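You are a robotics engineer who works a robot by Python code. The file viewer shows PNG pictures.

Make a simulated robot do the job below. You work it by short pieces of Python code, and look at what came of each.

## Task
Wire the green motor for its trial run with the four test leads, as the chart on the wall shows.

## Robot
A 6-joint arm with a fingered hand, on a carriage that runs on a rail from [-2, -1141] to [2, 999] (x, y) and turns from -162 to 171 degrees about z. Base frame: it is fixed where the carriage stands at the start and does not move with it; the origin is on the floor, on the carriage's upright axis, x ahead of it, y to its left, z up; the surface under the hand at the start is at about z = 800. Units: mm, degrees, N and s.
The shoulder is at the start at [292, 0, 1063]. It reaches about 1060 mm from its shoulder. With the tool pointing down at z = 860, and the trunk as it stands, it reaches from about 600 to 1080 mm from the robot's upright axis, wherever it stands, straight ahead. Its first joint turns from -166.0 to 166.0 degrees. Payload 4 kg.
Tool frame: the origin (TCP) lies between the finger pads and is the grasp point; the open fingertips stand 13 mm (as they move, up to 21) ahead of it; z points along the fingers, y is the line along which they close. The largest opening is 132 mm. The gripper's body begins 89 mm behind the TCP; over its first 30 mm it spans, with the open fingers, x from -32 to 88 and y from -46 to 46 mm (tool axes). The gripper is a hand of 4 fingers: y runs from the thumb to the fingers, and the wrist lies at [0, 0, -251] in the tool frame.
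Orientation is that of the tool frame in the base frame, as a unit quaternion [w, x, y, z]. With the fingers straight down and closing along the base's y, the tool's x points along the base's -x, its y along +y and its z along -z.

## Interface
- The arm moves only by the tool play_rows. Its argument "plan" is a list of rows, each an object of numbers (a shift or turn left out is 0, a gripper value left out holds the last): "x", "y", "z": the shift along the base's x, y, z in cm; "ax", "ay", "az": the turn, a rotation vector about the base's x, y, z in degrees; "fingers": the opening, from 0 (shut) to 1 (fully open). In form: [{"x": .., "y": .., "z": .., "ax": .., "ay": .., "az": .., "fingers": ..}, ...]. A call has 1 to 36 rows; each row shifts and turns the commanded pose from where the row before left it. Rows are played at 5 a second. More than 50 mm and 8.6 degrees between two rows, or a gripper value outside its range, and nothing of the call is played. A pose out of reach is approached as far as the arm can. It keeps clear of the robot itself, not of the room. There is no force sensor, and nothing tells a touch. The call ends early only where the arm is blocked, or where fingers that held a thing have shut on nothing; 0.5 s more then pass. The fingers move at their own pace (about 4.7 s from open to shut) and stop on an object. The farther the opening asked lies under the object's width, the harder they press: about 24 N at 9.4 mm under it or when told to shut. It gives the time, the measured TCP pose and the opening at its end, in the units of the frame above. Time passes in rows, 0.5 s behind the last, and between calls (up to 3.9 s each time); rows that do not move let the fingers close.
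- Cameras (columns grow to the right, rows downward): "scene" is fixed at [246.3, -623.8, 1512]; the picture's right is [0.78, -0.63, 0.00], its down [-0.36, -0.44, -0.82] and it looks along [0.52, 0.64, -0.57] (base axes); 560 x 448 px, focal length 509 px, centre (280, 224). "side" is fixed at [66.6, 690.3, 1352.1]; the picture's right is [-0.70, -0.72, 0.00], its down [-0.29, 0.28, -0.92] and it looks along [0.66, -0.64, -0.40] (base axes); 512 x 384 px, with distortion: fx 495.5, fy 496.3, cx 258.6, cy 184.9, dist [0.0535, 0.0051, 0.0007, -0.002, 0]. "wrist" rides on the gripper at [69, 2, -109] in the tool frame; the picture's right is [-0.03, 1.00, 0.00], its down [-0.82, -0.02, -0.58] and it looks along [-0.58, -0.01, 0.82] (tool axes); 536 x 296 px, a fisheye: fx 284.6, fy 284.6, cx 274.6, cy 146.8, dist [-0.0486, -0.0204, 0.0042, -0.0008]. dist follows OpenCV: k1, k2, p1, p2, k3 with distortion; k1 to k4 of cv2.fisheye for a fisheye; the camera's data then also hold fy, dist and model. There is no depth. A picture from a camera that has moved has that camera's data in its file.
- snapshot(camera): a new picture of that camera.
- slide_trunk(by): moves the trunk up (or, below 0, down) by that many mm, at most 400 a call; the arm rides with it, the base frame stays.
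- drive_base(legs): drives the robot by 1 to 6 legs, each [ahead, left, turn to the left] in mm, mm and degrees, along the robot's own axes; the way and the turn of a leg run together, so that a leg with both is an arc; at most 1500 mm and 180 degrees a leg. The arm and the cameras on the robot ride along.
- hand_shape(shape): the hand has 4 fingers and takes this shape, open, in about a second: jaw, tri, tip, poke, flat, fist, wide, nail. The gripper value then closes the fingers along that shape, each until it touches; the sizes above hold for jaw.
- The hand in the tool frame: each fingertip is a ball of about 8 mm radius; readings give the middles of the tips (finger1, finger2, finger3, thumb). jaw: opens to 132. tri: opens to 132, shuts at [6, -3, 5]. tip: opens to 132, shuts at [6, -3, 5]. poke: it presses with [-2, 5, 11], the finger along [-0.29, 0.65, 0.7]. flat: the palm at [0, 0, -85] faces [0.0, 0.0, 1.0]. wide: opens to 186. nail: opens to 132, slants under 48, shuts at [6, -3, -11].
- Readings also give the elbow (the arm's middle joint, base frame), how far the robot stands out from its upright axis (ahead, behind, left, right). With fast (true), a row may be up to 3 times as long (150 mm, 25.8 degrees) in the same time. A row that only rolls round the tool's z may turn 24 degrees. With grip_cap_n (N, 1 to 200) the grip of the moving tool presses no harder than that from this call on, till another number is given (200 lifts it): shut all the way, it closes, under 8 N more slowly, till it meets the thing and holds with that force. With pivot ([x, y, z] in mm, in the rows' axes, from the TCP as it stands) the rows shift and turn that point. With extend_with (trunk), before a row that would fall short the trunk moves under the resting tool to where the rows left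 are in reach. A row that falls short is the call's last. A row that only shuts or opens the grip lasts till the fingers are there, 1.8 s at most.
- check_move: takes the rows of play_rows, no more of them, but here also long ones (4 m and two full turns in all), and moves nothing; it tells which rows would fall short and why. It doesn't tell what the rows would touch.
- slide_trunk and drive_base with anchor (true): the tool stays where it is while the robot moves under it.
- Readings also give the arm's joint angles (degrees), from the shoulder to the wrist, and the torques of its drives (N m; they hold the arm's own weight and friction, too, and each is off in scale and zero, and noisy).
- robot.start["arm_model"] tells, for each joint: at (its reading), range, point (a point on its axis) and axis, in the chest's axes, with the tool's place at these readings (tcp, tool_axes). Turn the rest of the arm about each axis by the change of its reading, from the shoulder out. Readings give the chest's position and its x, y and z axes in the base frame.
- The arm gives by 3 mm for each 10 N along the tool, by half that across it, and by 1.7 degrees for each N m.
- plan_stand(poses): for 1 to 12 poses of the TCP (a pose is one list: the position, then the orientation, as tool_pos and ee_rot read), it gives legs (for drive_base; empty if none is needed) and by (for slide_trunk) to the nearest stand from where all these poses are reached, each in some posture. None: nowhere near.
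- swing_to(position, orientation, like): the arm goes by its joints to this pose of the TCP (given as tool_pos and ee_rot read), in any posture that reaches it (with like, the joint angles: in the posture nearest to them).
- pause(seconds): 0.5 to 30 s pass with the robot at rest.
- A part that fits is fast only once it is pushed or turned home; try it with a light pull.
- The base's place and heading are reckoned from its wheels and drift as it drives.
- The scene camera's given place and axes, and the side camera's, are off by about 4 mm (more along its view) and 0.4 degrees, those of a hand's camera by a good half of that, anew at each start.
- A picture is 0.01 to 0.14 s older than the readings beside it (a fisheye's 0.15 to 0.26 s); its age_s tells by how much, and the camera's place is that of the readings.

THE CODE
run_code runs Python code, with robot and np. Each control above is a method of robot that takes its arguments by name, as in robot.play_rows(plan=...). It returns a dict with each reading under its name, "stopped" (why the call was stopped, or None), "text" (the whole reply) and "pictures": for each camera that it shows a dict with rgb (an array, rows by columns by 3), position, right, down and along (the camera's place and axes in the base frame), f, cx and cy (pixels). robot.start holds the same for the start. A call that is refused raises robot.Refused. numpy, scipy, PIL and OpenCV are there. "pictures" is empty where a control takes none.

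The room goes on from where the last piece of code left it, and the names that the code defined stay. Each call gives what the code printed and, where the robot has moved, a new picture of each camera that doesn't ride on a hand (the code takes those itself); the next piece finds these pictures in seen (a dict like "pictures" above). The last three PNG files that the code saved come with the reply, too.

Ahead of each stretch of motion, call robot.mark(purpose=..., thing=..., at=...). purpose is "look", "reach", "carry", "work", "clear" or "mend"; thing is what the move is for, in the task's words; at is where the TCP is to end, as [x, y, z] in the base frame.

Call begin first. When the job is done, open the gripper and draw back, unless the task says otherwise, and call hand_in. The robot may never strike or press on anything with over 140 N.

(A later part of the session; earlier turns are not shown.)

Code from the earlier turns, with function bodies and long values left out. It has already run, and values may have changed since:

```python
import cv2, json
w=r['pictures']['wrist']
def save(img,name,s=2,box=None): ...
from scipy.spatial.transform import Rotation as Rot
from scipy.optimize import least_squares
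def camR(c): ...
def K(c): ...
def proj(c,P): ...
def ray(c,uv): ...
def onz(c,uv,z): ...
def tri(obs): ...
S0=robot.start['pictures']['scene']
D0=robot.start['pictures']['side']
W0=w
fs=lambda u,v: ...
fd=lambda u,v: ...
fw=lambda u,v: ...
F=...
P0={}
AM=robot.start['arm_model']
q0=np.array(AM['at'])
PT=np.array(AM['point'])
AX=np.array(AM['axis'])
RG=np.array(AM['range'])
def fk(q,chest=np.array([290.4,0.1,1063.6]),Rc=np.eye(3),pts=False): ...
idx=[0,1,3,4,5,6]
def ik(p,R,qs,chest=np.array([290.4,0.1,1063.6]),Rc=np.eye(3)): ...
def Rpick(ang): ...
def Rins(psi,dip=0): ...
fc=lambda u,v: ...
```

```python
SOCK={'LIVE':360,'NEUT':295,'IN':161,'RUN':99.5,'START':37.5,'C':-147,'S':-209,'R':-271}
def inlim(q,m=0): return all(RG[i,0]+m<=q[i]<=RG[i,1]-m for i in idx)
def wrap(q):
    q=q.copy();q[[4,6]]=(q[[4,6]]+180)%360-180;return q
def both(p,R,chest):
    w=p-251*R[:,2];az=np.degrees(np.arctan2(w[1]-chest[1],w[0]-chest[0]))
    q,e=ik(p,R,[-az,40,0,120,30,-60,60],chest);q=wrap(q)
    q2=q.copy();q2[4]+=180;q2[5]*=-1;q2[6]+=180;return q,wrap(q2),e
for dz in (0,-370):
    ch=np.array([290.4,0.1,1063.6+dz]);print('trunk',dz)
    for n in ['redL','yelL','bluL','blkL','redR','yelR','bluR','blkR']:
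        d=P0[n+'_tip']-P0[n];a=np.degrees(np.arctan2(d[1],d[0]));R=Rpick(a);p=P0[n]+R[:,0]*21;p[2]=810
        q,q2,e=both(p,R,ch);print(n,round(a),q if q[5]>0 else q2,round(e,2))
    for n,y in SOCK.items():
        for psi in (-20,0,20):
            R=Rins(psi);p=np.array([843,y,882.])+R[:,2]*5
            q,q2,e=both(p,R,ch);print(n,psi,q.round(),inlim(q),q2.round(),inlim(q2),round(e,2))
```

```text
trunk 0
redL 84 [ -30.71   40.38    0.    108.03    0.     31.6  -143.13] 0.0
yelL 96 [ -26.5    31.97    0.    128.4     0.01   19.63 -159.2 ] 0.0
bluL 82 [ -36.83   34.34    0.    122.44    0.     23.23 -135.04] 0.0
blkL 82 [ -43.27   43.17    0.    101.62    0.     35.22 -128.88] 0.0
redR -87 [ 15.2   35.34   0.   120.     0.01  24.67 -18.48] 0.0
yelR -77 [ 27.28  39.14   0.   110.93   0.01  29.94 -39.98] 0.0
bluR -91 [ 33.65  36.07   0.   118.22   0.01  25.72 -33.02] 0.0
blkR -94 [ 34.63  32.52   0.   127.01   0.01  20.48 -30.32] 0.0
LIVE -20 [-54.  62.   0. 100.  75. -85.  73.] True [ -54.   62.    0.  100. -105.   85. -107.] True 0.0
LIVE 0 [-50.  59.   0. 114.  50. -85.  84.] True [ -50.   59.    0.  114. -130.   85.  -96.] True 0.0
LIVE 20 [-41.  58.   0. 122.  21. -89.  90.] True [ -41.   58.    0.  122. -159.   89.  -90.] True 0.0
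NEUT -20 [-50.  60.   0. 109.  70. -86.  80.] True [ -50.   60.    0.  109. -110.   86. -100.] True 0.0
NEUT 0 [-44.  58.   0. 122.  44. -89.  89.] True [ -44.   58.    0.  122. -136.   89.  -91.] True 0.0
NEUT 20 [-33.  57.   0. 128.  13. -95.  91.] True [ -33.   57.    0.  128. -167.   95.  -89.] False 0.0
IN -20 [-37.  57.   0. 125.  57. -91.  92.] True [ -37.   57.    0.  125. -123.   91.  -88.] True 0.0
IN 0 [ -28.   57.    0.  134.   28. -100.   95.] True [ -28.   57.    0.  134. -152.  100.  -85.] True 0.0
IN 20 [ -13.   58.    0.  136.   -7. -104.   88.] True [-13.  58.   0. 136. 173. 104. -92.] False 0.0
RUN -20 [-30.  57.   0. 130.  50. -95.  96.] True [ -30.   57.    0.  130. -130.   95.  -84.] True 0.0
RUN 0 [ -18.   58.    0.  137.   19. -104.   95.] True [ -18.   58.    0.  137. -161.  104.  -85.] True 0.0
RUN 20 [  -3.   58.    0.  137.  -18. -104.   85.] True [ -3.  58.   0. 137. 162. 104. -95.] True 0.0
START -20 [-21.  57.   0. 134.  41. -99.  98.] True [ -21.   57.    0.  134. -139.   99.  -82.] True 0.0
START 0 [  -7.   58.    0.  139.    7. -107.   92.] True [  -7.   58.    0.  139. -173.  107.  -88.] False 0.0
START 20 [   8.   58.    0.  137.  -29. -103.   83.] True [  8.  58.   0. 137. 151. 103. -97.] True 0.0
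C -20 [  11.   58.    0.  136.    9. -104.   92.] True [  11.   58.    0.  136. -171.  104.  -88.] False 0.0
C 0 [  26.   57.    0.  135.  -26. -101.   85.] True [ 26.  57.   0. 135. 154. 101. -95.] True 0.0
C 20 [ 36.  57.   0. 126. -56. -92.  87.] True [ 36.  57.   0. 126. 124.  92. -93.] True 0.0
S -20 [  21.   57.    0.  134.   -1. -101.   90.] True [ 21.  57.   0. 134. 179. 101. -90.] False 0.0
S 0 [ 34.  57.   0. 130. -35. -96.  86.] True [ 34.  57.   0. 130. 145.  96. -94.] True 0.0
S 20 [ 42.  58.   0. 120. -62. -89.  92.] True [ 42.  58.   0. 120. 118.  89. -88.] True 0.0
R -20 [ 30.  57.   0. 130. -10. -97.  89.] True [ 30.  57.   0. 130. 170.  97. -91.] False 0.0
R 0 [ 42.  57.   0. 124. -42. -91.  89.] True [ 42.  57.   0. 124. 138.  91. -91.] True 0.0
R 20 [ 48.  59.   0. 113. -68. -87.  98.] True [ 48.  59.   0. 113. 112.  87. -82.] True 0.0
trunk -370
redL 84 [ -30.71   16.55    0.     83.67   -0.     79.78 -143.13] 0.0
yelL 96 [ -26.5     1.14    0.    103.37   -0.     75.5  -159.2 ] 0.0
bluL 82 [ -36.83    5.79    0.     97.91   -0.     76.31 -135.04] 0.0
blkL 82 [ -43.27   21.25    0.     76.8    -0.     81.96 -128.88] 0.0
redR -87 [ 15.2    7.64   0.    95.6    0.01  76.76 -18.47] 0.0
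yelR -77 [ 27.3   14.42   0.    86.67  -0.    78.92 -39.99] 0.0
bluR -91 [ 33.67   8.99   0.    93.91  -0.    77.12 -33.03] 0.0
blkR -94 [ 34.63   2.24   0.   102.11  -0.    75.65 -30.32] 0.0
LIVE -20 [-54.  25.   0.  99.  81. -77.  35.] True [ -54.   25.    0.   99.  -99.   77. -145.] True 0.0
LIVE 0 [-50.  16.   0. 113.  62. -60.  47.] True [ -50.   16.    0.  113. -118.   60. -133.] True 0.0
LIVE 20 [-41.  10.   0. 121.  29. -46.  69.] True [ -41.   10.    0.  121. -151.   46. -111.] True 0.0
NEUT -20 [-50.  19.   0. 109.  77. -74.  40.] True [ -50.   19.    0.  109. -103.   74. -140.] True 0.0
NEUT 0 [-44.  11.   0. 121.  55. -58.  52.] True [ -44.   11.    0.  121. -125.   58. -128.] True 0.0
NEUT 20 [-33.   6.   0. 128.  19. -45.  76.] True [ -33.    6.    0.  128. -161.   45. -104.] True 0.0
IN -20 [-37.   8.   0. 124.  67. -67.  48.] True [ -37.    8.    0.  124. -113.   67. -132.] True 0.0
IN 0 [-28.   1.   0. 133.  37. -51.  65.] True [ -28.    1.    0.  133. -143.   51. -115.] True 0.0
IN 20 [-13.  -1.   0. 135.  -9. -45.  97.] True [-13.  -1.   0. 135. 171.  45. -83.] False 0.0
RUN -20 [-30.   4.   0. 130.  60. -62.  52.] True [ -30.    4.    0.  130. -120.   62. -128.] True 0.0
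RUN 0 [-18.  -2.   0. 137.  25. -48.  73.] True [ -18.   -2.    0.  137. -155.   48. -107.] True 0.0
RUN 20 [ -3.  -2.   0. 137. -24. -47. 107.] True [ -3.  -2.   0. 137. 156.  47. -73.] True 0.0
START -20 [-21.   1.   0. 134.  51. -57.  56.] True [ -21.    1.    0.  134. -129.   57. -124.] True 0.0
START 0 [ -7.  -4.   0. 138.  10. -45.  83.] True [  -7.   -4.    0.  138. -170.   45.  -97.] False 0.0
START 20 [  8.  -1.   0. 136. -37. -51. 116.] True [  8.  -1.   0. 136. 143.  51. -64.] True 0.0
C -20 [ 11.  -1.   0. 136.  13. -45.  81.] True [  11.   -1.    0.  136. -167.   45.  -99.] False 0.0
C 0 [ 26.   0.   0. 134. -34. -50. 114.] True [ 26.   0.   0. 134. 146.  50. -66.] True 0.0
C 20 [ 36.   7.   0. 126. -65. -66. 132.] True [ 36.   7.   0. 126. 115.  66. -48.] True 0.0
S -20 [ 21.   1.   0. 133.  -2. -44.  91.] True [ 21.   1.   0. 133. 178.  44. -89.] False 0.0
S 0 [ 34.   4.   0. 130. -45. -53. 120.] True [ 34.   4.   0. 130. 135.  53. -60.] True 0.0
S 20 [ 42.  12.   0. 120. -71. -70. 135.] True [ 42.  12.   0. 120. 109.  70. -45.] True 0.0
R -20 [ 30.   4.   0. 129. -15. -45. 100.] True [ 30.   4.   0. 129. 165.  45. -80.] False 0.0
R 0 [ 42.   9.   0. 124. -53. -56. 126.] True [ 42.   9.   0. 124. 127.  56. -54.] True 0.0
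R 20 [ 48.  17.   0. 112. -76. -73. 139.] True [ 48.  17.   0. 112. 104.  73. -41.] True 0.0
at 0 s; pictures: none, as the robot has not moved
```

```python
CH=np.array([290.4,0.1,1063.6])
def ikpos(p,qw,qs,off=np.zeros(3)):
    def f(x):
        q=np.array([x[0],x[1],0,x[2],*qw]);pp,RR=fk(q,CH);return pp+RR@off-p
    r=least_squares(f,np.array(qs)[[0,1,3]],method='lm');x=r.x
    return np.array([x[0],x[1],0,x[2],*qw])
def azel(v): return np.round([np.degrees(np.arctan2(v[1],v[0])),np.degrees(np.arcsin(np.clip(v[2],-1,1)))])
def show(pa,Ra,pb,Rb,flip=True):
    qa,q2,_=both(pa,Ra,CH);qa=qa if qa[5]>0 else q2
    qb,q2,_=both(pb,Rb,CH);qb=qb if (qb[5]>0)==flip else q2
    q=qa;tot=0;Rl=Ra
    for s in np.linspace(0,1,9):
        q=ikpos(pa+(pb-pa)*s,qa[4:]+(qb[4:]-qa[4:])*s,q);p,R=fk(q,CH)
        tot+=np.degrees(Rot.from_matrix(R@Rl.T).magnitude());Rl=R
        print(q.round(),'z',azel(R[:,2]),'pin',azel(-R[:,0]),'wrist',(p-251*R[:,2]).round())
    print('total',tot)
show(np.array([752,273,880.]),Rpick(84),np.array([830,360,930.]),Rins(0))
show(np.array([746,-40,880.]),Rpick(-90),np.array([830,161,930.]),Rins(0))
show(np.array([746,-40,880.]),Rpick(-90),np.array([830,161,930.]),Rins(0),False)
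show(np.array([666,190,880.]),Rpick(96),np.array([830,37,930.]),Rins(15))
show(np.array([666,190,880.]),Rpick(96),np.array([830,37,930.]),Rins(-10))
```

```text
[ -31.   33.    0.  107.    0.   39. -143.] z [-31. -90.] pin [84. -0.] wrist [ 752.  273. 1131.]
[ -36.   35.    0.  103.  -16.   45. -138.] z [-65. -79.] pin [ 95. -11.] wrist [ 740.  329. 1132.]
[ -42.   38.    0.  101.  -32.   51. -132.] z [-57. -65.] pin [105. -24.] wrist [ 715.  382. 1121.]
[ -47.   40.    0.  100.  -48.   56. -126.] z [-49. -51.] pin [114. -37.] wrist [ 679.  424. 1095.]
[ -52.   44.    0.  102.  -64.   62. -121.] z [-41. -37.] pin [123. -51.] wrist [ 641.  448. 1058.]
[ -55.   46.    0.  105.  -80.   67. -115.] z [-32. -24.] pin [133. -65.] wrist [ 608.  449. 1015.]
[ -56.   49.    0.  110.  -96.   73. -109.] z [-22. -14.] pin [145. -76.] wrist [585. 430. 977.]
[ -54.   51.    0.  114. -112.   78. -103.] z [-11.  -6.] pin [163. -84.] wrist [575. 398. 949.]
[ -51.   52.    0.  118. -128.   84.  -98.] z [ 0. -0.] pin [-109.  -90.] wrist [579. 360. 930.]
total 128.1286174074192
[  5.  26.   0. 122.   0.  32.  -5.] z [ -0. -90.] pin [-90.   0.] wrist [ 746.  -40. 1131.]
[ -5.  28.   0. 117. -19.  41. -15.] z [-105.  -77.] pin [-55.   8.] wrist [ 771.   39. 1131.]
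[-15.  31.   0. 115. -38.  49. -25.] z [-91. -61.] pin [-18.   9.] wrist [ 769.  130. 1113.]
[-25.  35.   0. 116. -56.  57. -35.] z [-77. -44.] pin [14. -1.] wrist [ 736.  210. 1074.]
[-33.  40.   0. 120. -75.  65. -45.] z [-62. -28.] pin [ 40. -20.] wrist [ 683.  255. 1024.]
[-37.  44.   0. 126. -94.  73. -55.] z [-46. -16.] pin [ 60. -43.] wrist [630. 258. 979.]
[ -38.   46.    0.  133. -113.   81.  -65.] z [-29.  -8.] pin [ 77. -63.] wrist [592. 232. 953.]
[ -34.   48.    0.  137. -132.   90.  -76.] z [-14.  -4.] pin [ 96. -79.] wrist [576. 196. 941.]
[ -29.   50.    0.  139. -151.   98.  -86.] z [-0. -0.] pin [-120.  -90.] wrist [579. 161. 930.]
total 252.5096966389784
[  5.  26.   0. 122.   0.  32.  -5.] z [ -0. -90.] pin [-90.   0.] wrist [ 746.  -40. 1131.]
[  2.  22.   0. 129.   4.  16.   7.] z [  2. -77.] pin [-103.   -3.] wrist [ 702.  -17. 1131.]
[ -1.  20.   0. 136.   7.  -0.  20.] z [  1. -66.] pin [-114.  -11.] wrist [ 664.    8. 1121.]
[ -6.  20.   0. 141.  11. -16.  32.] z [  0. -55.] pin [-123.  -21.] wrist [ 633.   35. 1104.]
[-11.  23.   0. 144.  15. -33.  45.] z [ -0. -45.] pin [-130.  -33.] wrist [ 609.   61. 1081.]
[-16.  27.   0. 146.  18. -49.  57.] z [ -1. -35.] pin [-135.  -45.] wrist [ 592.   88. 1054.]
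[-21.  33.   0. 146.  22. -65.  70.] z [ -1. -24.] pin [-139.  -59.] wrist [ 580.  113. 1020.]
[-26.  41.   0. 144.  26. -82.  82.] z [ -0. -13.] pin [-141.  -74.] wrist [575. 138. 980.]
[-29.  50.   0. 139.  29. -98.  94.] z [-0.  0.] pin [ 90. -90.] wrist [579. 161. 930.]
total 127.45896224965082
[ -27.   23.    0.  128.    0.   29. -159.] z [-32. -90.] pin [96. -0.] wrist [ 666.  190. 1131.]
[ -16.   25.    0.  123.   20.   39. -151.] z [129. -77.] pin [61.  5.] wrist [ 723.  126. 1131.]
[  -4.   29.    0.  121.   40.   48. -143.] z [112. -60.] pin [25.  2.] wrist [ 755.   36. 1110.]
[   7.   34.    0.  122.   60.   57. -135.] z [ 96. -42.] pin [ -5. -12.] wrist [ 748.  -53. 1067.]
[  15.   39.    0.  127.   80.   66. -127.] z [ 79. -25.] pin [-29. -33.] wrist [ 706. -109. 1013.]
[  18.   43.    0.  134.   99.   76. -119.] z [ 61. -14.] pin [-49. -55.] wrist [ 652. -120.  971.]
[  17.   46.    0.  140.  119.   85. -111.] z [44. -8.] pin [-71. -72.] wrist [611. -98. 952.]
[  12.   48.    0.  144.  139.   94. -103.] z [29. -4.] pin [-99. -83.] wrist [590. -64. 943.]
[  5.  50.   0. 144. 159. 103. -95.] z [15.  0.] pin [-64. -90.] wrist [588. -28. 930.]
total 246.61407306653652
[ -27.   23.    0.  128.    0.   29. -159.] z [-32. -90.] pin [96. -0.] wrist [ 666.  190. 1131.]
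[ -30.   25.    0.  123.  -19.   39. -150.] z [-83. -77.] pin [106. -13.] wrist [ 679.  226. 1131.]
[ -35.   29.    0.  120.  -38.   48. -140.] z [-73. -61.] pin [118. -29.] wrist [ 672.  268. 1112.]
[ -40.   34.    0.  121.  -58.   57. -131.] z [-64. -43.] pin [133. -45.] wrist [ 647.  296. 1071.]
[ -42.   39.    0.  126.  -77.   66. -122.] z [-53. -27.] pin [156. -60.] wrist [ 614.  293. 1018.]
[ -41.   43.    0.  132.  -96.   75. -112.] z [-42. -15.] pin [-171.  -68.] wrist [587. 256. 974.]
[ -35.   46.    0.  138. -115.   84. -103.] z [-30.  -8.] pin [-144.  -72.] wrist [573. 199. 952.]
[ -26.   48.    0.  142. -135.   93.  -94.] z [-19.  -4.] pin [-130.  -79.] wrist [573. 139. 942.]
[ -15.   50.    0.  143. -154.  102.  -84.] z [-10.  -0.] pin [-131.  -90.] wrist [583.  81. 930.]
total 134.7912257437759
at 0 s; pictures: none, as the robot has not moved
```

```python
def q2R(q): return Rot.from_quat([q[1],q[2],q[3],q[0]]).as_matrix()
def R2q(R):
    x=Rot.from_matrix(R).as_quat();return [float(x[3]),float(x[0]),float(x[1]),float(x[2])]
ST={'p':np.array(robot.start['tool_pos']),'R':q2R(robot.start['ee_rot']),'last':robot.start}
LOG=[]
def rep(r):
    ST['last']=r;p=np.array(r['tool_pos']);R=q2R(r['ee_rot'])
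    print('t',r['clock'],'stop',r['stopped'],'pos',p,'err',p-ST['p'],'rot err',np.degrees(Rot.from_matrix(R@ST['R'].T).as_rotvec()),'open',r['opening'])
    print('  tips',r['fingertips'],'\n  q',r['joint angles'],'tau',r['joint torques'],'chest',r['chest position'])
def rows_of(poses,fing=None):
    p,R=ST['p'],ST['R'];rows=[]
    for i,(pp,RR) in enumerate(poses):
        d=(pp-p)/10;a=np.degrees(Rot.from_matrix(RR@R.T).as_rotvec())
        row=dict(x=float(d[0]),y=float(d[1]),z=float(d[2]),ax=float(a[0]),ay=float(a[1]),az=float(a[2]))
        f=fing[i] if isinstance(fing,(list,np.ndarray)) else fing
        if f is not None: row['fingers']=float(f)
        rows.append(row);p,R=pp,RR
    return rows
def play(poses,fing=None,**kw):
    rows=rows_of(poses,fing);r=robot.play_rows(plan=rows,**kw)
    ST['p'],ST['R']=np.array(poses[-1][0],float),poses[-1][1];rep(r);return r
def ease(n):
    if n<=2: return np.arange(1,n+1)/n
    k=min(3,n//2);v=np.ones(n)
    for i in range(k): v[i]=v[-1-i]=(i+1)/(k+1)
    return np.cumsum(v)/v.sum()
def slerp(Ra,Rb,s): return Rot.from_rotvec(Rot.from_matrix(Rb@Ra.T).as_rotvec()*s).as_matrix()@Ra
def line(p,R=None,n=None,v=35,w=7.5,frm=None):
    pa,Ra=frm if frm else (ST['p'],ST['R']);R=Ra if R is None else R;p=np.array(p,float)
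    if n is None: n=int(np.ceil(max(np.linalg.norm(p-pa)/v,np.degrees(Rot.from_matrix(R@Ra.T).magnitude())/w)))+3
    return [(pa+(p-pa)*s,slerp(Ra,R,s)) for s in ease(n)]
VIEWS={}
def snap(name,cams=('wrist','scene','side')):
    v={c:robot.snapshot(camera=c)['pictures'][c] for c in cams}
    v['p']=np.array(ST['last']['tool_pos']);v['R']=q2R(ST['last']['ee_rot']);v['pc']=ST['p'].copy();v['Rc']=ST['R'].copy();v['tips']=np.array(ST['last']['fingertips']);v['q']=np.array(ST['last']['joint angles'])
    VIEWS[name]=v;return v
VIEWS['v0']={'wrist':W0,'scene':S0,'side':D0,'p':ST['p'].copy(),'R':ST['R'].copy(),'pc':ST['p'].copy(),'Rc':ST['R'].copy(),'tips':np.array(robot.start['fingertips']),'q':q0}
R=Rpick(84);p=P0['redL']+R[:,0]*21;p[2]=870
robot.mark(purpose='reach',thing='red lead, left plug',at=[float(p[0]),float(p[1]),810.])
r=robot.hand_shape(shape='nail');rep(r)
r=play(line(p,R,n=19),0.19);print(r['text'])
v=snap('v1');save(v['wrist']['rgb'],'w.png',2.5);save(v['side']['rgb'],'d.png',6,(80,130,300,340))
```

```text
t 0.9 stop None pos [ 589.4  -24.2 1140.5] err [0. 0. 0.] rot err [0. 0. 0.] open 131.7
  tips [[17.4, 73.9, 4.5], [-18.4, 74.1, 4.8], [-17.6, -74.4, 4.8], [18.0, -73.6, 4.7]] 
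  q [4.7, -14.5, 0.0, 124.6, 0.0, 69.9, -94.7] tau [-0.25, -5.12, 0.23, -10.25, 0.06, -0.03, 0.18] chest [290.4, 0.1, 1063.6]
t 5.1 stop None pos [751.6 274.1 869.4] err [ 0.07  0.01 -0.6 ] rot err [ 0.08 -0.09  0.09] open 24.3
  tips [[18.0, 19.8, -10.4], [-18.0, 20.8, -10.5], [-18.4, -20.7, -11.3], [18.0, -21.3, -11.2]] 
  q [-30.7, 34.1, 0.0, 107.8, 0.0, 37.9, -143.4] tau [-0.03, -23.71, 0.5, -8.32, 0.12, -0.12, 0.17] chest [290.3, 0.1, 1063.6]
clock: 5.1
tool_pos: [751.6, 274.1, 869.4]
ee_rot: [0.001, -0.67, 0.743, 0.0]
opening: 24.3
shape: nail
fingertips: [[18.0, 19.8, -10.4], [-18.0, 20.8, -10.5], [-18.4, -20.7, -11.3], [18.0, -21.3, -11.2]]
joint angles: [-30.7, 34.1, 0.0, 107.8, 0.0, 37.9, -143.4]
joint torques: [-0.03, -23.71, 0.5, -8.32, 0.12, -0.12, 0.17]
elbow: [524.2, 140.3, 1391.0]
joints allow a turn about the tool's z of: [310.0, -30.0]
trunk travel left (down, up): [-379.0, 249.0]
robot x, y, heading: [0.4, 1.6, -0.1]
stands out: [825.0, 300.0, 1230.0, 1371.0]
chest position: [290.3, 0.1, 1063.6]
chest axes: [[1.0, 0.0, 0.0], [0.0, 1.0, 0.0], [0.0, 0.0, 1.0]]
at 5 s; pictures: scene, side, w.png, d.png
```

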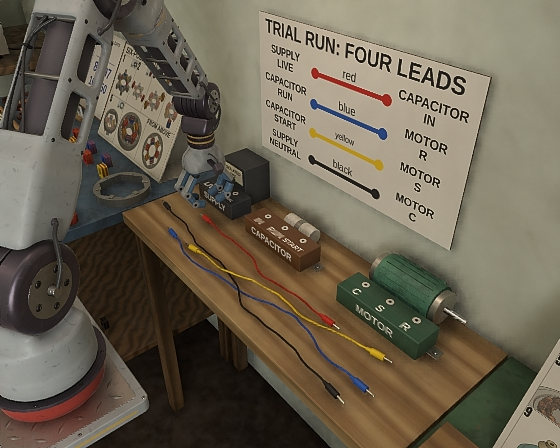

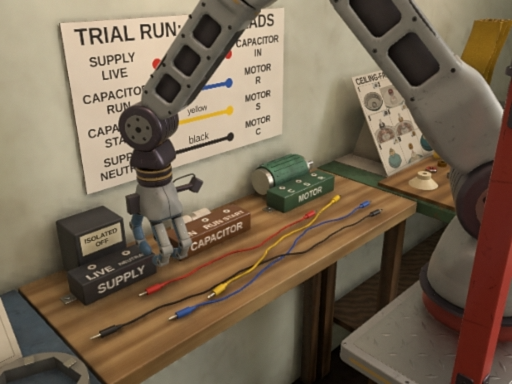

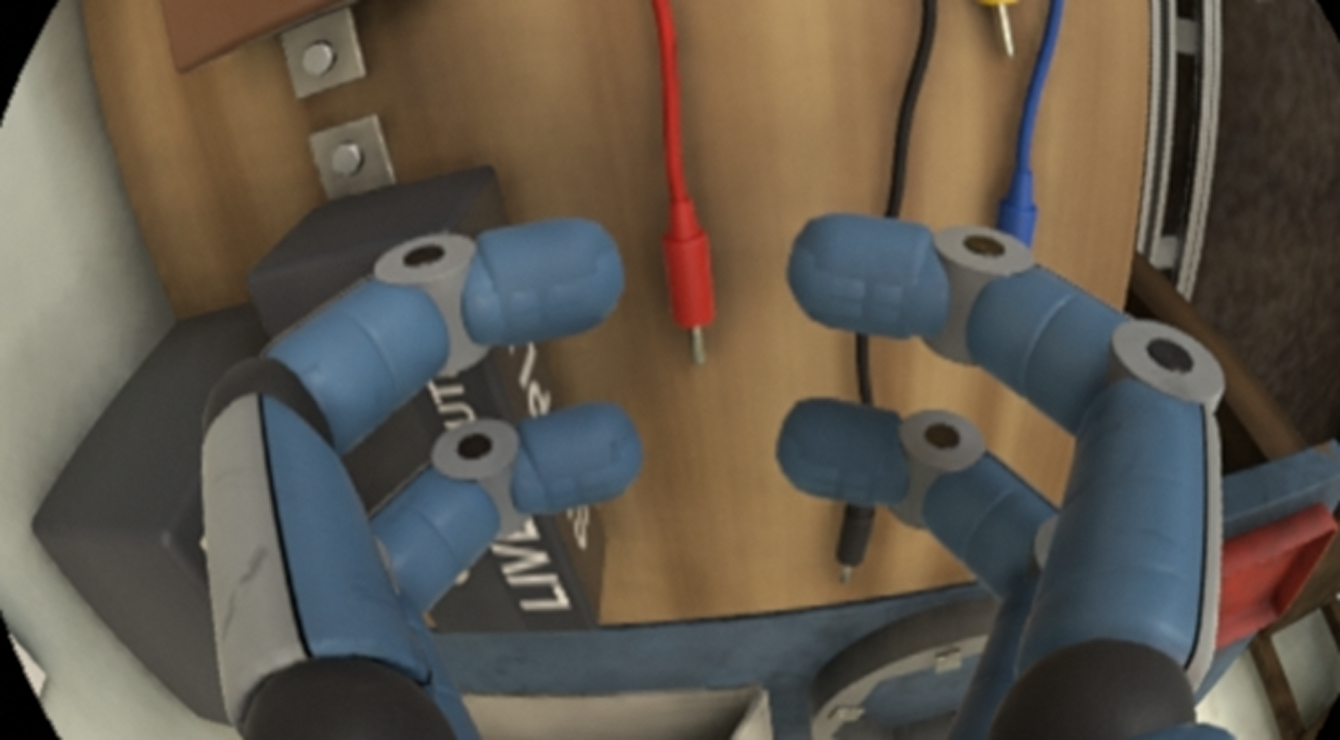

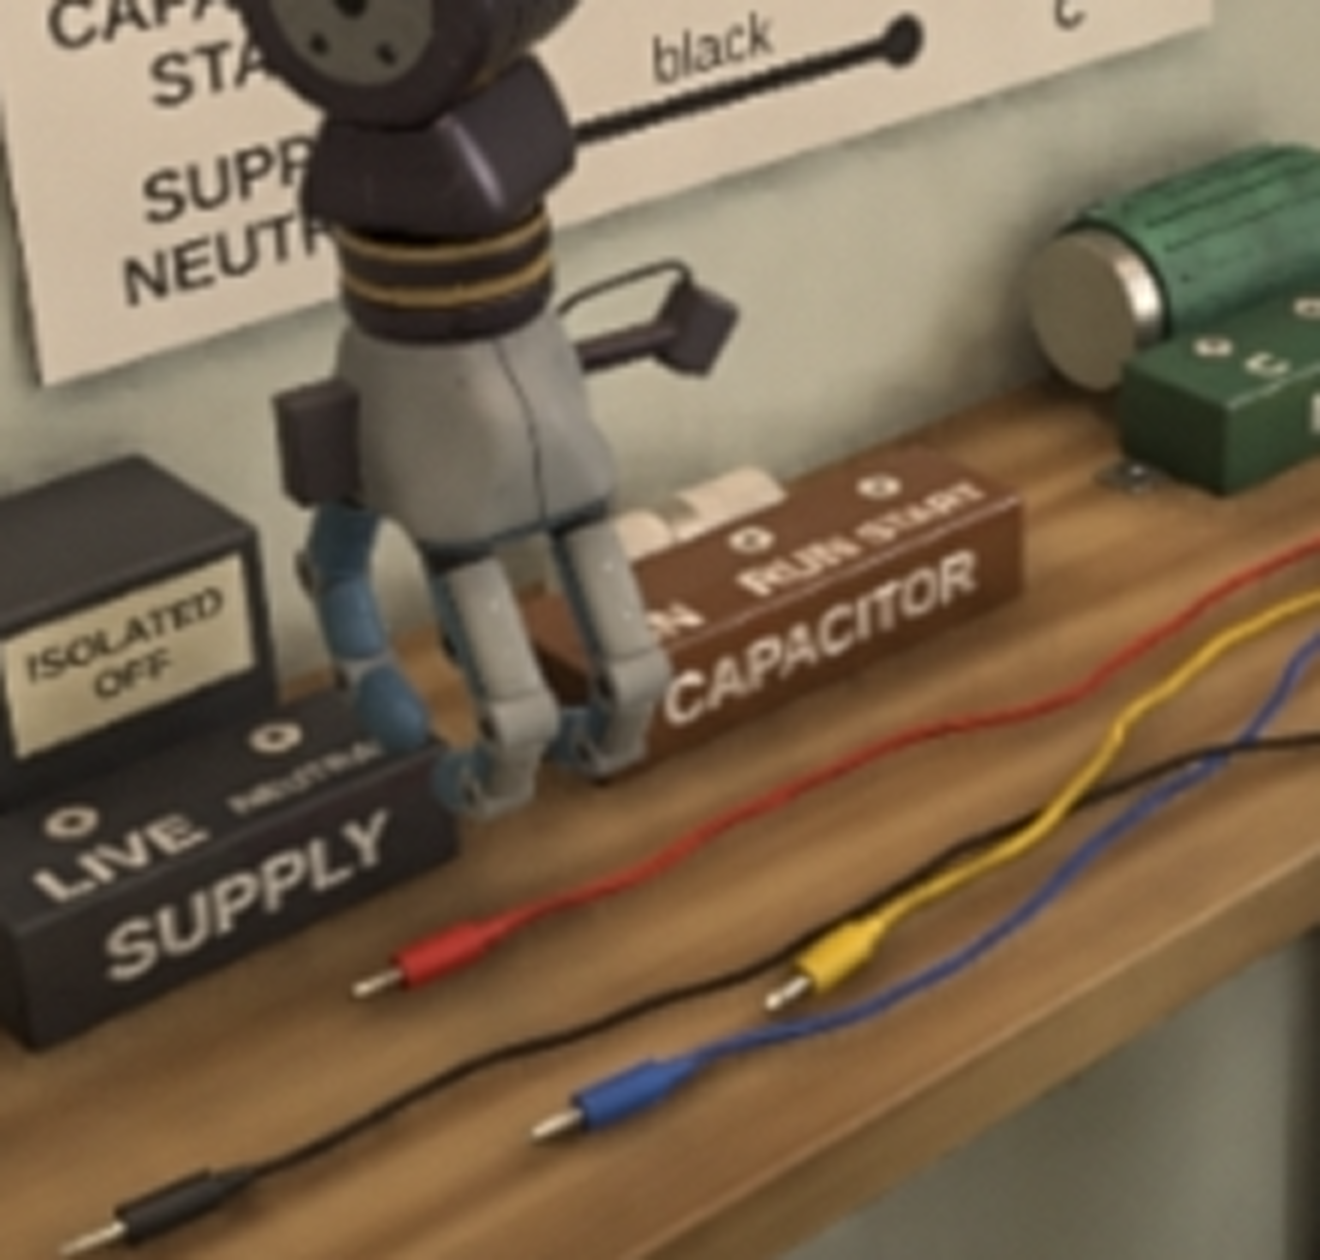

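```python
def toolcam(v):
    c=dict(v['wrist']);R=v['R'];c['position']=R.T@(c['position']-v['p'])
    for k in('right','down','along'): c[k]=R.T@c[k]
    return c
def onplane(c,uv,n,d0):
    d=ray(c,uv);p=np.array(c['position']);n=np.array(n,float);return p+d*(d0-p@n)/(d@n)
for nm in('v0','v1'):
    c=toolcam(VIEWS[nm]);print(c['position'],[np.round(c[k],4).tolist() for k in('right','down','along')])
c=toolcam(VIEWS['v1'])
for uv,x in [((424,256),27.5),((984,245),27.5),((1168,355),27.5),((474,446),-8.5),((941,436),-8.5)]: print(onplane(c,fw(*uv),[1,0,0],x))
print((proj(c,VIEWS['v1']['tips'])+.5)*2.5-.5)
c=toolcam(VIEWS['v0'])
for uv,x in [((272,267),27.5),((1129,250),27.5),((1179,357),27.5),((339,438),-8.5),((1075,423),-8.5)]: print(onplane(c,fw(*uv),[1,0,0],x))
W1=VIEWS['v1']['wrist']
for z in (805,808,811):
    print(z,[onz(W1,fw(*uv),z) for uv in [(699,362),(695,325),(686,238),(682,203)]])
print('box',onz(W1,fw(493,168),803),onz(W1,fw(598,624),803))
print(tri([(W1,fw(1010,56)),(W0,fw(1058,167))]),tri([(W1,fw(854,535)),(W0,fw(1203,235))]))
save(W1['rgb'],'a.png',8,(220,60,380,210))
```

```text
[  68.7   -0.8 -109.3] [[-0.0249, 0.9997, 0.0007], [-0.8166, -0.0199, -0.5768], [-0.5767, -0.0149, 0.8169]]
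[  72.11   -0.29 -109.21] [[-0.0256, 0.9997, 0.0005], [-0.8155, -0.0205, -0.5784], [-0.5783, -0.0153, 0.8158]]
[ 27.5  -42.36 -14.83]
[ 27.5   44.86 -14.79]
[ 27.5   62.52 -45.61]
[ -8.5  -40.33 -18.18]
[ -8.5   42.9  -18.15]
[[821.89 283.7 ]
 [811.2  452.1 ]
 [591.76 460.97]
 [564.47 291.61]]
[ 27.5  -68.38 -20.68]
[ 27.5   69.4  -20.47]
[ 27.5   59.19 -50.73]
[ -8.5  -67.09 -20.2 ]
[ -8.5   69.38 -20.25]
805 [array([756.74, 322.91, 805.  ]), array([756.33, 309.88, 805.  ]), array([755.33, 282.2 , 805.  ]), array([755.04, 271.93, 805.  ])]
808 [array([756.52, 320.82, 808.  ]), array([756.12, 308.02, 808.  ]), array([755.13, 280.82, 808.  ]), array([754.86, 270.72, 808.  ])]
811 [array([756.31, 318.74, 811.  ]), array([755.91, 306.16, 811.  ]), array([754.94, 279.43, 811.  ]), array([754.67, 269.52, 811.  ])]
box [803.5  254.79 803.  ] [817.5  458.45 803.  ]
(array([664.26, 236.71, 805.18]), array([ 0.21,  0.41, -1.36,  0.36])) (array([707.3 , 412.97, 802.37]), array([-0.01,  0.13, -0.28, -0.15]))
at 5 s; pictures: a.png
```

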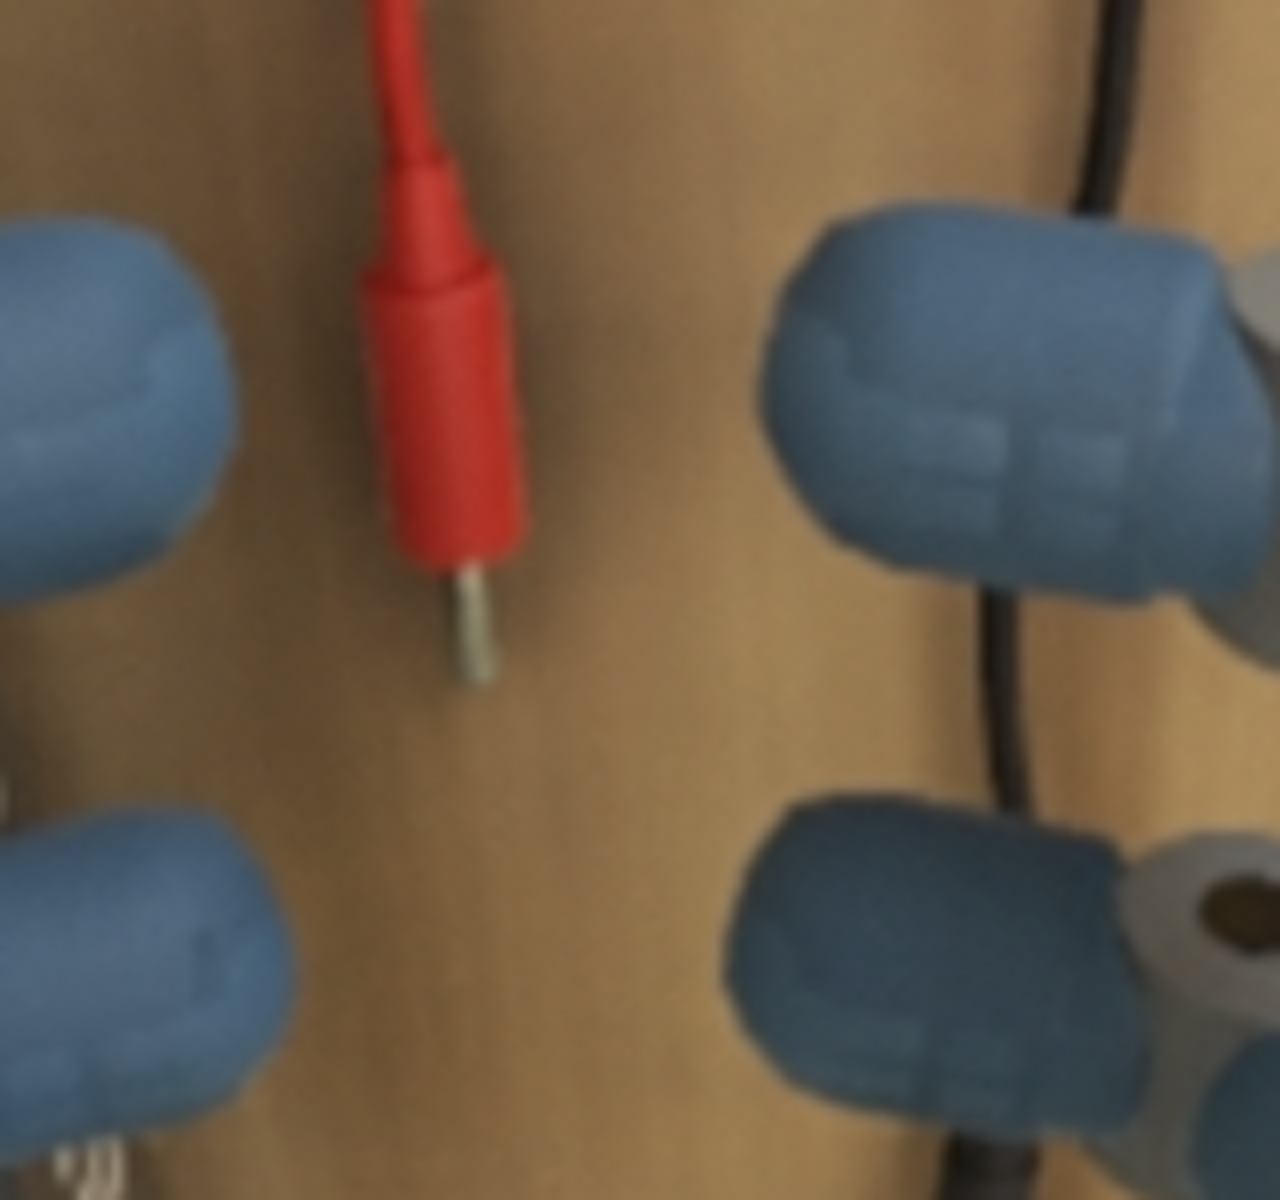

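```python
from scipy.special import erf
def ringfit(c,uv,z=846,Ro=7,ri=2.7,rad=11,mask=None,verbose=False):
    g=c['rgb'].astype(float).mean(2);P=onz(c,uv,z)
    pp=proj(c,[P,P+[1,0,0],P+[0,1,0]]);J=np.c_[pp[1]-pp[0],pp[2]-pp[0]];Ji=np.linalg.inv(J)
    h=int(np.ceil(rad*np.abs(J).sum(1).max()))+4;u0,v0=int(round(uv[0])),int(round(uv[1]))
    U,V=np.meshgrid(np.arange(u0-h,u0+h+1),np.arange(v0-h,v0+h+1))
    ok=(U>=0)&(V>=0)&(U<g.shape[1])&(V<g.shape[0]);I=g[np.clip(V,0,g.shape[0]-1),np.clip(U,0,g.shape[1]-1)]
    ss=3;Uf,Vf=np.meshgrid(u0-h+(np.arange((2*h+1)*ss)-1)/ss,v0-h+(np.arange((2*h+1)*ss)-1)/ss)
    rr=lambda U,V,u,v:np.hypot(Ji[0,0]*(U-u)+Ji[0,1]*(V-v),Ji[1,0]*(U-u)+Ji[1,1]*(V-v))
    m=(rr(U,V,*uv)<rad)&ok
    if mask is not None: m&=mask(U,V)
    e=np.linalg.norm(Ji,2)/ss*.6
    def f(x):
        r=rr(Uf,Vf,x[0],x[1]);B=[cv2.GaussianBlur(.5+.5*erf((R_-r)/e),(0,0),abs(x[4])*ss+.01)[1::ss,1::ss][m] for R_ in x[2:4]]
        A=np.c_[np.ones(m.sum()),B[0],B[1]];k=np.linalg.lstsq(A,I[m],rcond=None)[0]
        return np.r_[A@k-I[m],5*(x[2]-Ro),5*(x[3]-ri)]
    r=least_squares(f,[uv[0],uv[1],Ro,ri,.7],loss='soft_l1',f_scale=8,diff_step=None)
    if verbose: print(r.x,np.std(r.fun))
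    return r.x[:2]
OBS=[]  # (view,cam,point,uv,sigma)
for k in ['LIVE','NEUT','IN','RUN','START','C','S','R']:
    a,b,c=F[k];print(k)
    if a: OBS.append(('v0','scene',k,ringfit(S0,fs(*a),rad=13,verbose=True),.2))
    if b: OBS.append(('v0','side',k,ringfit(D0,fd(*b),rad=13,verbose=True),.2))
    if c: OBS.append(('v0','wrist',k,ringfit(W0,fw(*c),rad=12,verbose=True),.2))
save(W0['rgb'],'a.png',10,(220,120,350,185));save(W0['rgb'],'b.png',10,(380,50,510,170));save(D0['rgb'],'c.png',10,(55,240,195,345))
```

```text
LIVE
[ 91.5  266.6    7.74   3.21   0.57] 5.463478691074076
NEUT
[234.97 193.01   7.59   2.97  -0.02] 12.759186071101077
[125.6  252.48   7.82   3.17   0.64] 8.35609442554577
IN
[267.58 215.83   7.81   3.34   0.16] 10.394696400772352
[181.7  229.04   8.06   2.91   0.57] 5.865484352381709
[376.46 159.94   7.59   2.82   1.07] 5.196268436515321
RUN
[284.47 227.65   7.8    3.37   0.17] 9.966716233175507
[204.68 219.46   7.72   3.14   0.61] 5.478374574928514
[345.58 161.     7.99   2.76   0.89] 4.727529679718429
START
[302.56 240.3    7.71   3.13  -0.21] 11.977116802639102
[226.06 210.62   7.72   2.97   0.6 ] 3.5741508387001546
[312.68 161.83   8.05   3.04   0.92] 4.453813527164652
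C
[365.28 284.19   7.71   3.04   0.19] 11.12225739131945
[281.79 187.47   7.57   3.22   0.55] 6.793776284120147
[211.96 163.47   7.78   3.2    0.99] 6.901413807256499
S
[389.59 301.29   7.85   3.05   0.19] 10.209872125741207
[298.26 180.75   7.83   2.81   0.52] 6.424713541511219
[181.   163.75   7.1    4.18   1.08] 6.210980455372088
R
[416.14 319.88   7.8    3.06  -0.  ] 9.2882705033806
[313.53 174.36   7.12   3.08   0.66] 9.929927399883097
at 5 s; pictures: a.png, b.png, c.png
```

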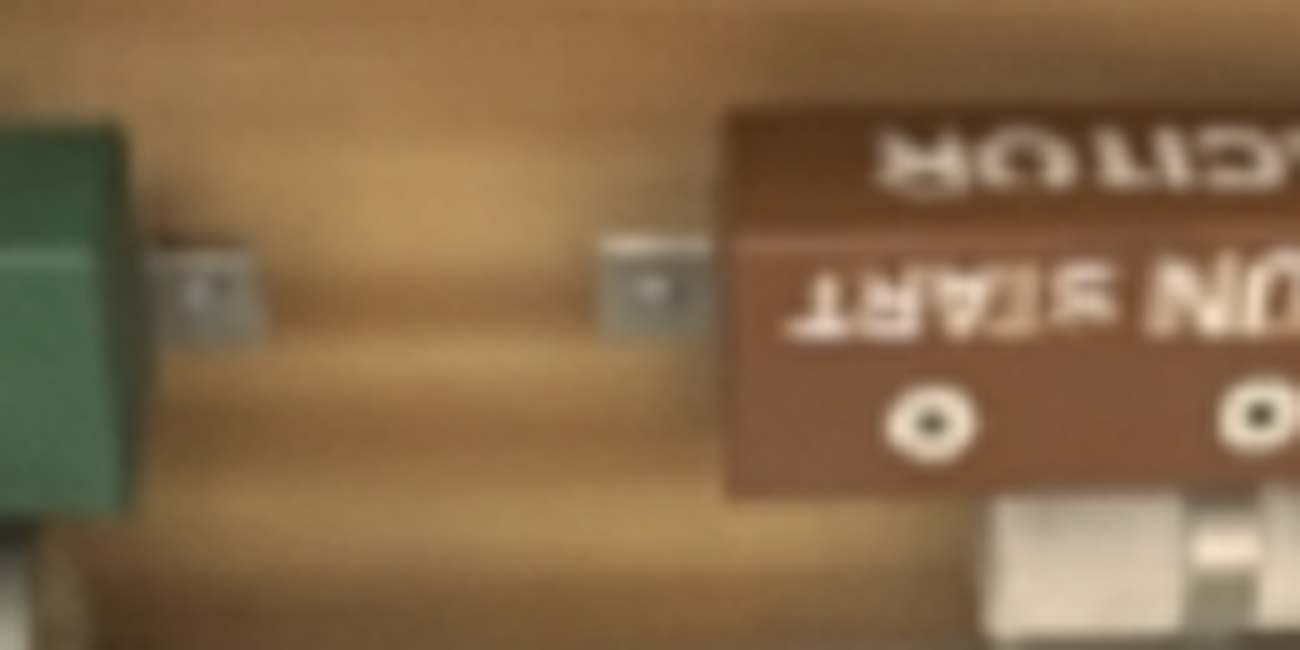

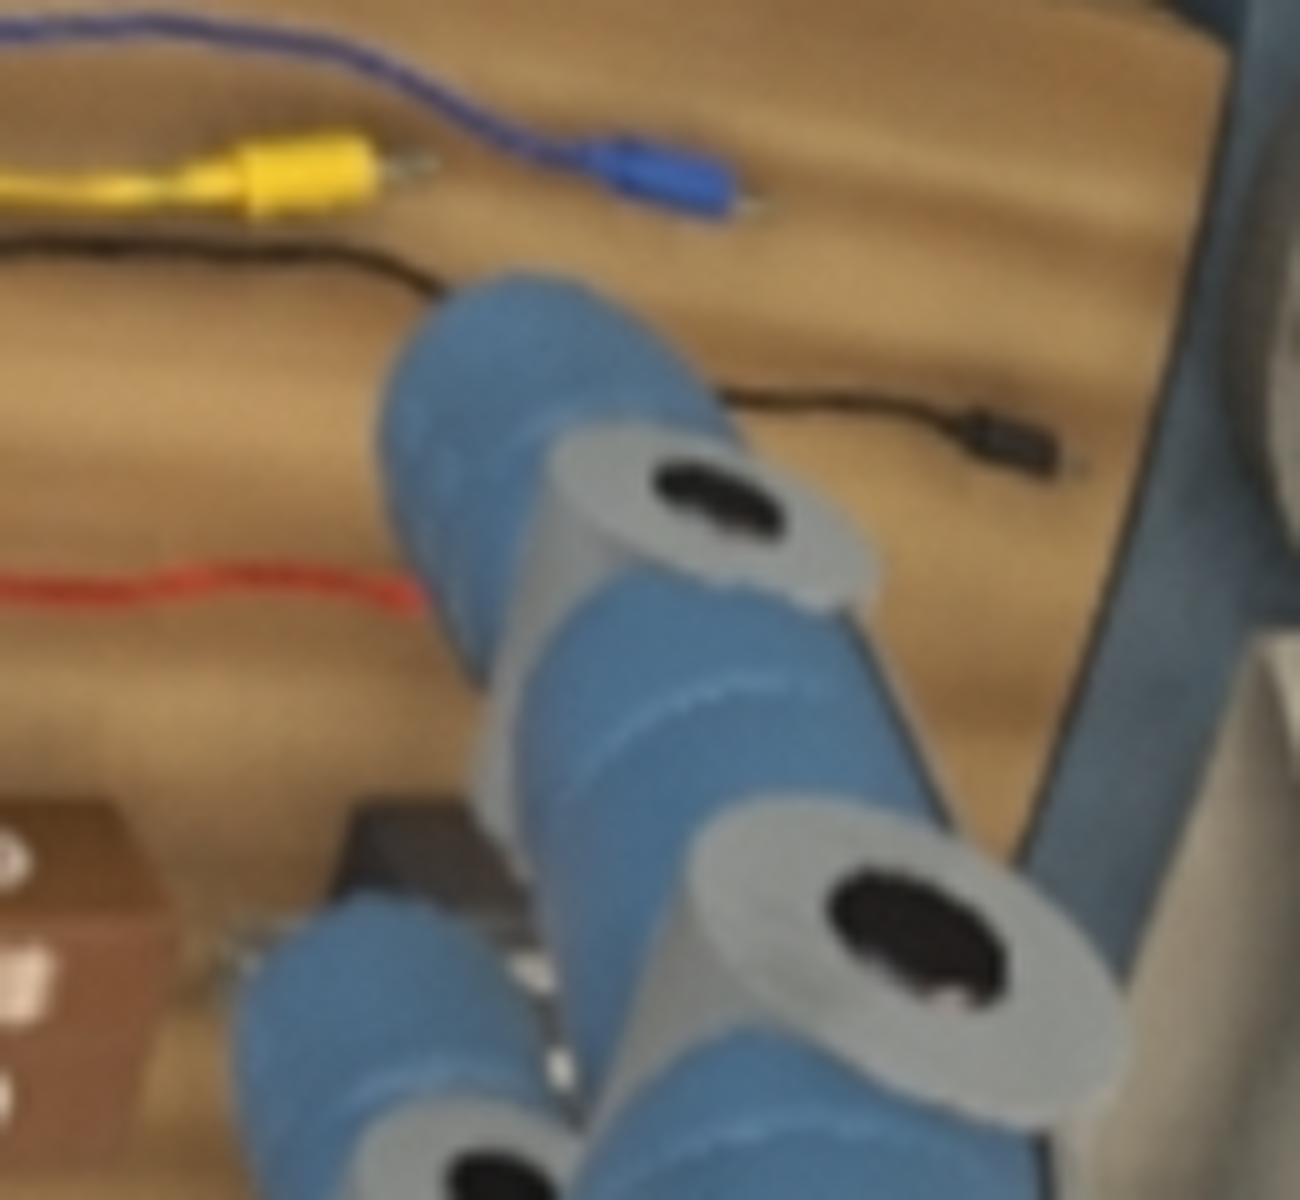

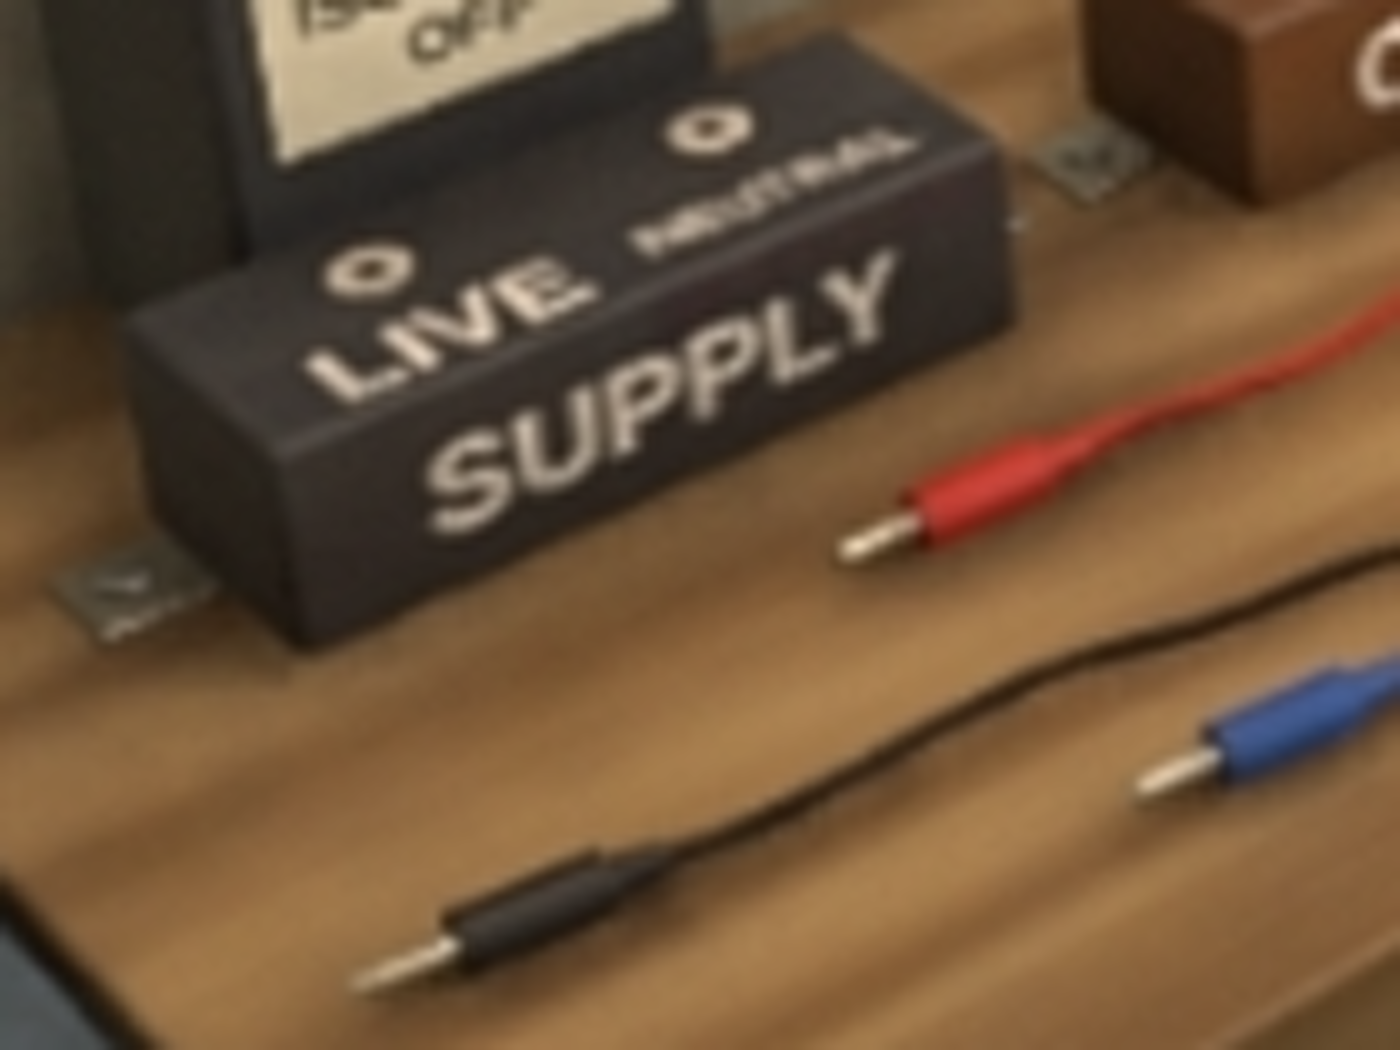

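```python
def fz(u,v,s,x0=0,y0=0): return np.array([x0+(u+.5)/s-.5,y0+(v+.5)/s-.5])
for k in ['redL','redR','yelL','yelR','bluL','bluR','blkL','blkR']:
    a,b,c=F[k]
    if a: OBS.append(('v0','scene',k,fs(*a),.45))
    if b: OBS.append(('v0','side',k,fd(*b),.45))
    if c: OBS.append(('v0','wrist',k,fw(*c),.45))
OBS+= [('v1','wrist','redL',fz(446,413,8,220,60),.7),('v1','wrist','blkL',fw(855,533),1.5),
('v1','wrist','yelLf',fw(998,0),1.),('v0','wrist','yelLf',fz(376,170,10,380,50),.4),
('v1','wrist','yelLt',fw(1010,56),.6),('v0','wrist','yelLt',fz(437,162,10,380,50),.6),('v0','side','yelLt',fd(670,631),.5),
('v1','wrist','supB',fw(494,167),.7),('v0','wrist','supB',fz(354,801,10,380,50),.5),('v0','side','supB',fz(1016,323,10,55,240),.5),
('v1','wrist','bolt',fw(316,58),.6),('v0','side','bolt',fz(1092,151,10,55,240),.6)]
dots={'dRL':((788,182),(393,160),None),'dRR':((967,249),(571,134),None),'dBL':((785,260),(399,240),None),'dBR':((957,333),(573,207),None),'dYL':((783,332),(406,317),(927,698)),'dYR':((947,412),(574,275),(639,716)),'dKL':((779,398),(412,389),(909,622)),'dKR':((939,485),(576,341),(642,635))}
for k,t in dots.items():
    for cn,uv in zip(('scene','side','wrist'),t):
        if uv: OBS.append(('v0',cn,k,fw(*uv),.4))
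TP=[(18,74,5),(-18,74,5),(-18,-74,5),(18,-74,5)]
for t,a,b in zip(TP,[(292,935),(410,893),(731,1110),(603,1158)],[(308,872),(171,842),(576,728),(712,752)]):
    OBS.append(('v0','scene',t,fz(*a,6,125,0),.6));OBS.append(('v0','side',t,fz(*b,8,285,0),.6))
WC0=toolcam(VIEWS['v0']);WC0['position']=np.array([69,2,-109.2])
def adj(c,x):
    c=dict(c);Rr=Rot.from_rotvec(np.radians(x[3:6])).as_matrix();c['position']=c['position']+x[:3]
    for k in('right','down','along'): c[k]=Rr@c[k]
    return c
def place(c,p,R):
    c=dict(c);c['position']=p+R@c['position']
    for k in('right','down','along'): c[k]=R@c[k]
    return c
CAL={}
CAPS=[(fw(424,256),fw(984,245),fw(474,446),fw(941,436)),(fw(272,267),fw(1129,250),fw(339,438),fw(1075,423))]
def BA(extra=None,verbose=True):
    names=sorted({o[2] for o in OBS if isinstance(o[2],str)});vn=sorted({o[0] for o in OBS if o[1]=='wrist'})
    init=[]
    for n in names:
        ob=[(VIEWS[o[0]][o[1]],o[3]) for o in OBS if o[2]==n]
        init.append(CAL['pts'][n] if n in CAL.get('pts',{}) else (tri(ob)[0] if len(ob)>1 and n not in SOCK else onz(*ob[0],846)))
    nv=len(vn);o0=18+6*nv
    x0=np.r_[np.zeros(o0),np.ravel(init),9.5,43,-16,70,-20]
    def unpack(x): return adj(WC0,x[:6]),adj(S0,x[6:12]),adj(D0,x[12:18]),dict(zip(names,x[o0:-5].reshape(-1,3)))
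    groups={}
    for i,o in enumerate(OBS): groups.setdefault((o[0],o[1]),[]).append(o)
    def f(x,det=False):
        wc,sc,dc,P=unpack(x);res=[];D=[]
        for (vw,cn),os_ in groups.items():
            v=VIEWS[vw]
            if cn=='wrist':
                e=x[18+6*vn.index(vw):][:6];c=place(wc,v['p']+e[:3],Rot.from_rotvec(np.radians(e[3:])).as_matrix()@v['R'])
            else: c=sc if cn=='scene' else dc
            Q=[P[o[2]] if isinstance(o[2],str) else v['p']+v['R']@np.array(o[2]) for o in os_]
            E=proj(c,Q)-np.array([o[3] for o in os_]);res.append((E/np.array([[o[4]] for o in os_])).ravel())
            D+=[(o[:3],e,o[4]) for o,e in zip(os_,E)]
        if det: return D
        h=x[-5]
        for j,cp in enumerate(CAPS):
            y,z=x[-4:][2*j:2*j+2];res.append(((proj(wc,[(18+h,-y,z),(18+h,y,z),(-18+h,-y,z),(-18+h,y,z)])-np.array(cp))/.5).ravel())
        res+=[x[:6]/[2.5,2.5,2.5,.25,.25,.25],x[6:18]/np.tile([5,5,5,.4,.4,.4],2),x[18:o0]/np.tile([.25,.25,.25,.08,.08,.08],nv)]
        zs=np.array([P[k][2] for k in SOCK]);res.append((zs-zs.mean())/.1)
        zs=np.array([P[k][2] for k in ['redL','redR','yelL','yelR','bluL','bluR','blkL','blkR']]);res.append((zs-zs.mean())/.2)
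        res.append([(P['supB'][2]-zs.mean()+6)/.7])
        for g in(('IN','RUN','START'),('C','S','R')): res.append((P[g[0]]+P[g[2]]-2*P[g[1]])/.1)
        if extra: res.append(extra(P))
        return np.concatenate(res)
    r=least_squares(f,x0,loss='soft_l1',f_scale=2);x=r.x
    CAL['w'],CAL['scene'],CAL['side'],CAL['pts']=unpack(x)
    CAL['ve']={n:x[18+6*i:][:6] for i,n in enumerate(vn)}
    sd=np.sqrt(np.diag(np.linalg.inv(r.jac.T@r.jac)))
    if verbose:
        print('cost',r.cost,len(r.fun),len(x));print('w',x[:6],sd[:6],'\nscene',x[6:12],'\nside',x[12:18],'caps',x[-5:])
        for i,n in enumerate(names):
            if n[0]!='d': print(n,CAL['pts'][n],sd[o0+3*i:][:3])
        for k,e,s in f(x,True):
            if np.abs(e).max()>2.5*s: print('big',k,e)
def cam(v,cn='wrist'):
    if isinstance(v,str): v=VIEWS[v]
    c=place(CAL['w'],v['p'],v['R']) if cn=='wrist' else dict(CAL[cn]);c['rgb']=v[cn]['rgb'];return c
BA()
```

```text
cost 44.07651936604538 233 119
w [ 1.2  -3.6   2.53 -0.09 -0.59  0.03] [1.01 0.27 1.28 0.1  0.17 0.09] 
scene [-6.9  -2.91 -1.18 -0.1   0.07 -0.27] 
side [-1.38  4.95 -3.52  0.06 -0.27 -0.21] caps [ 10.51  39.9  -20.39  68.14 -19.07]
C [ 845.85 -149.64  844.07] [1.07 0.9  1.5 ]
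IN [846.23 161.44 844.06] [0.86 0.83 1.5 ]
LIVE [846.45 365.13 844.06] [1.23 1.25 1.5 ]
NEUT [846.35 294.84 844.06] [0.96 1.07 1.51]
R [ 845.75 -273.99  844.06] [1.26 1.13 1.5 ]
RUN [846.2   99.14 844.06] [0.85 0.74 1.5 ]
S [ 845.8  -211.81  844.07] [1.13 0.98 1.5 ]
START [846.17  36.83 844.06] [0.91 0.74 1.5 ]
blkL [710.03 412.4  804.92] [0.9  1.37 1.39]
blkR [ 644.39 -268.53  804.92] [1.12 1.24 1.39]
bluL [661.94 296.44 804.95] [0.86 1.13 1.39]
bluR [ 689.41 -290.98  804.95] [1.26 1.29 1.39]
bolt [845.55 213.65 805.13] [1.84 0.91 2.82]
redL [757.06 296.39 804.98] [0.57 1.15 1.39]
redR [ 749.29 -146.36  804.97] [1.14 0.99 1.39]
supB [805.08 257.58 799.6 ] [0.8  1.   1.59]
yelL [669.34 210.74 805.02] [0.88 1.02 1.38]
yelLf [668.57 225.15 803.48] [0.78 1.17 1.84]
yelLt [665.8  239.79 803.31] [0.71 0.85 1.41]
yelR [ 760.21 -262.28  804.93] [1.26 1.23 1.39]
big ('v0', 'wrist', 'yelLf') [-1.17  0.22]
at 5 s; pictures: none, as the robot has not moved
```

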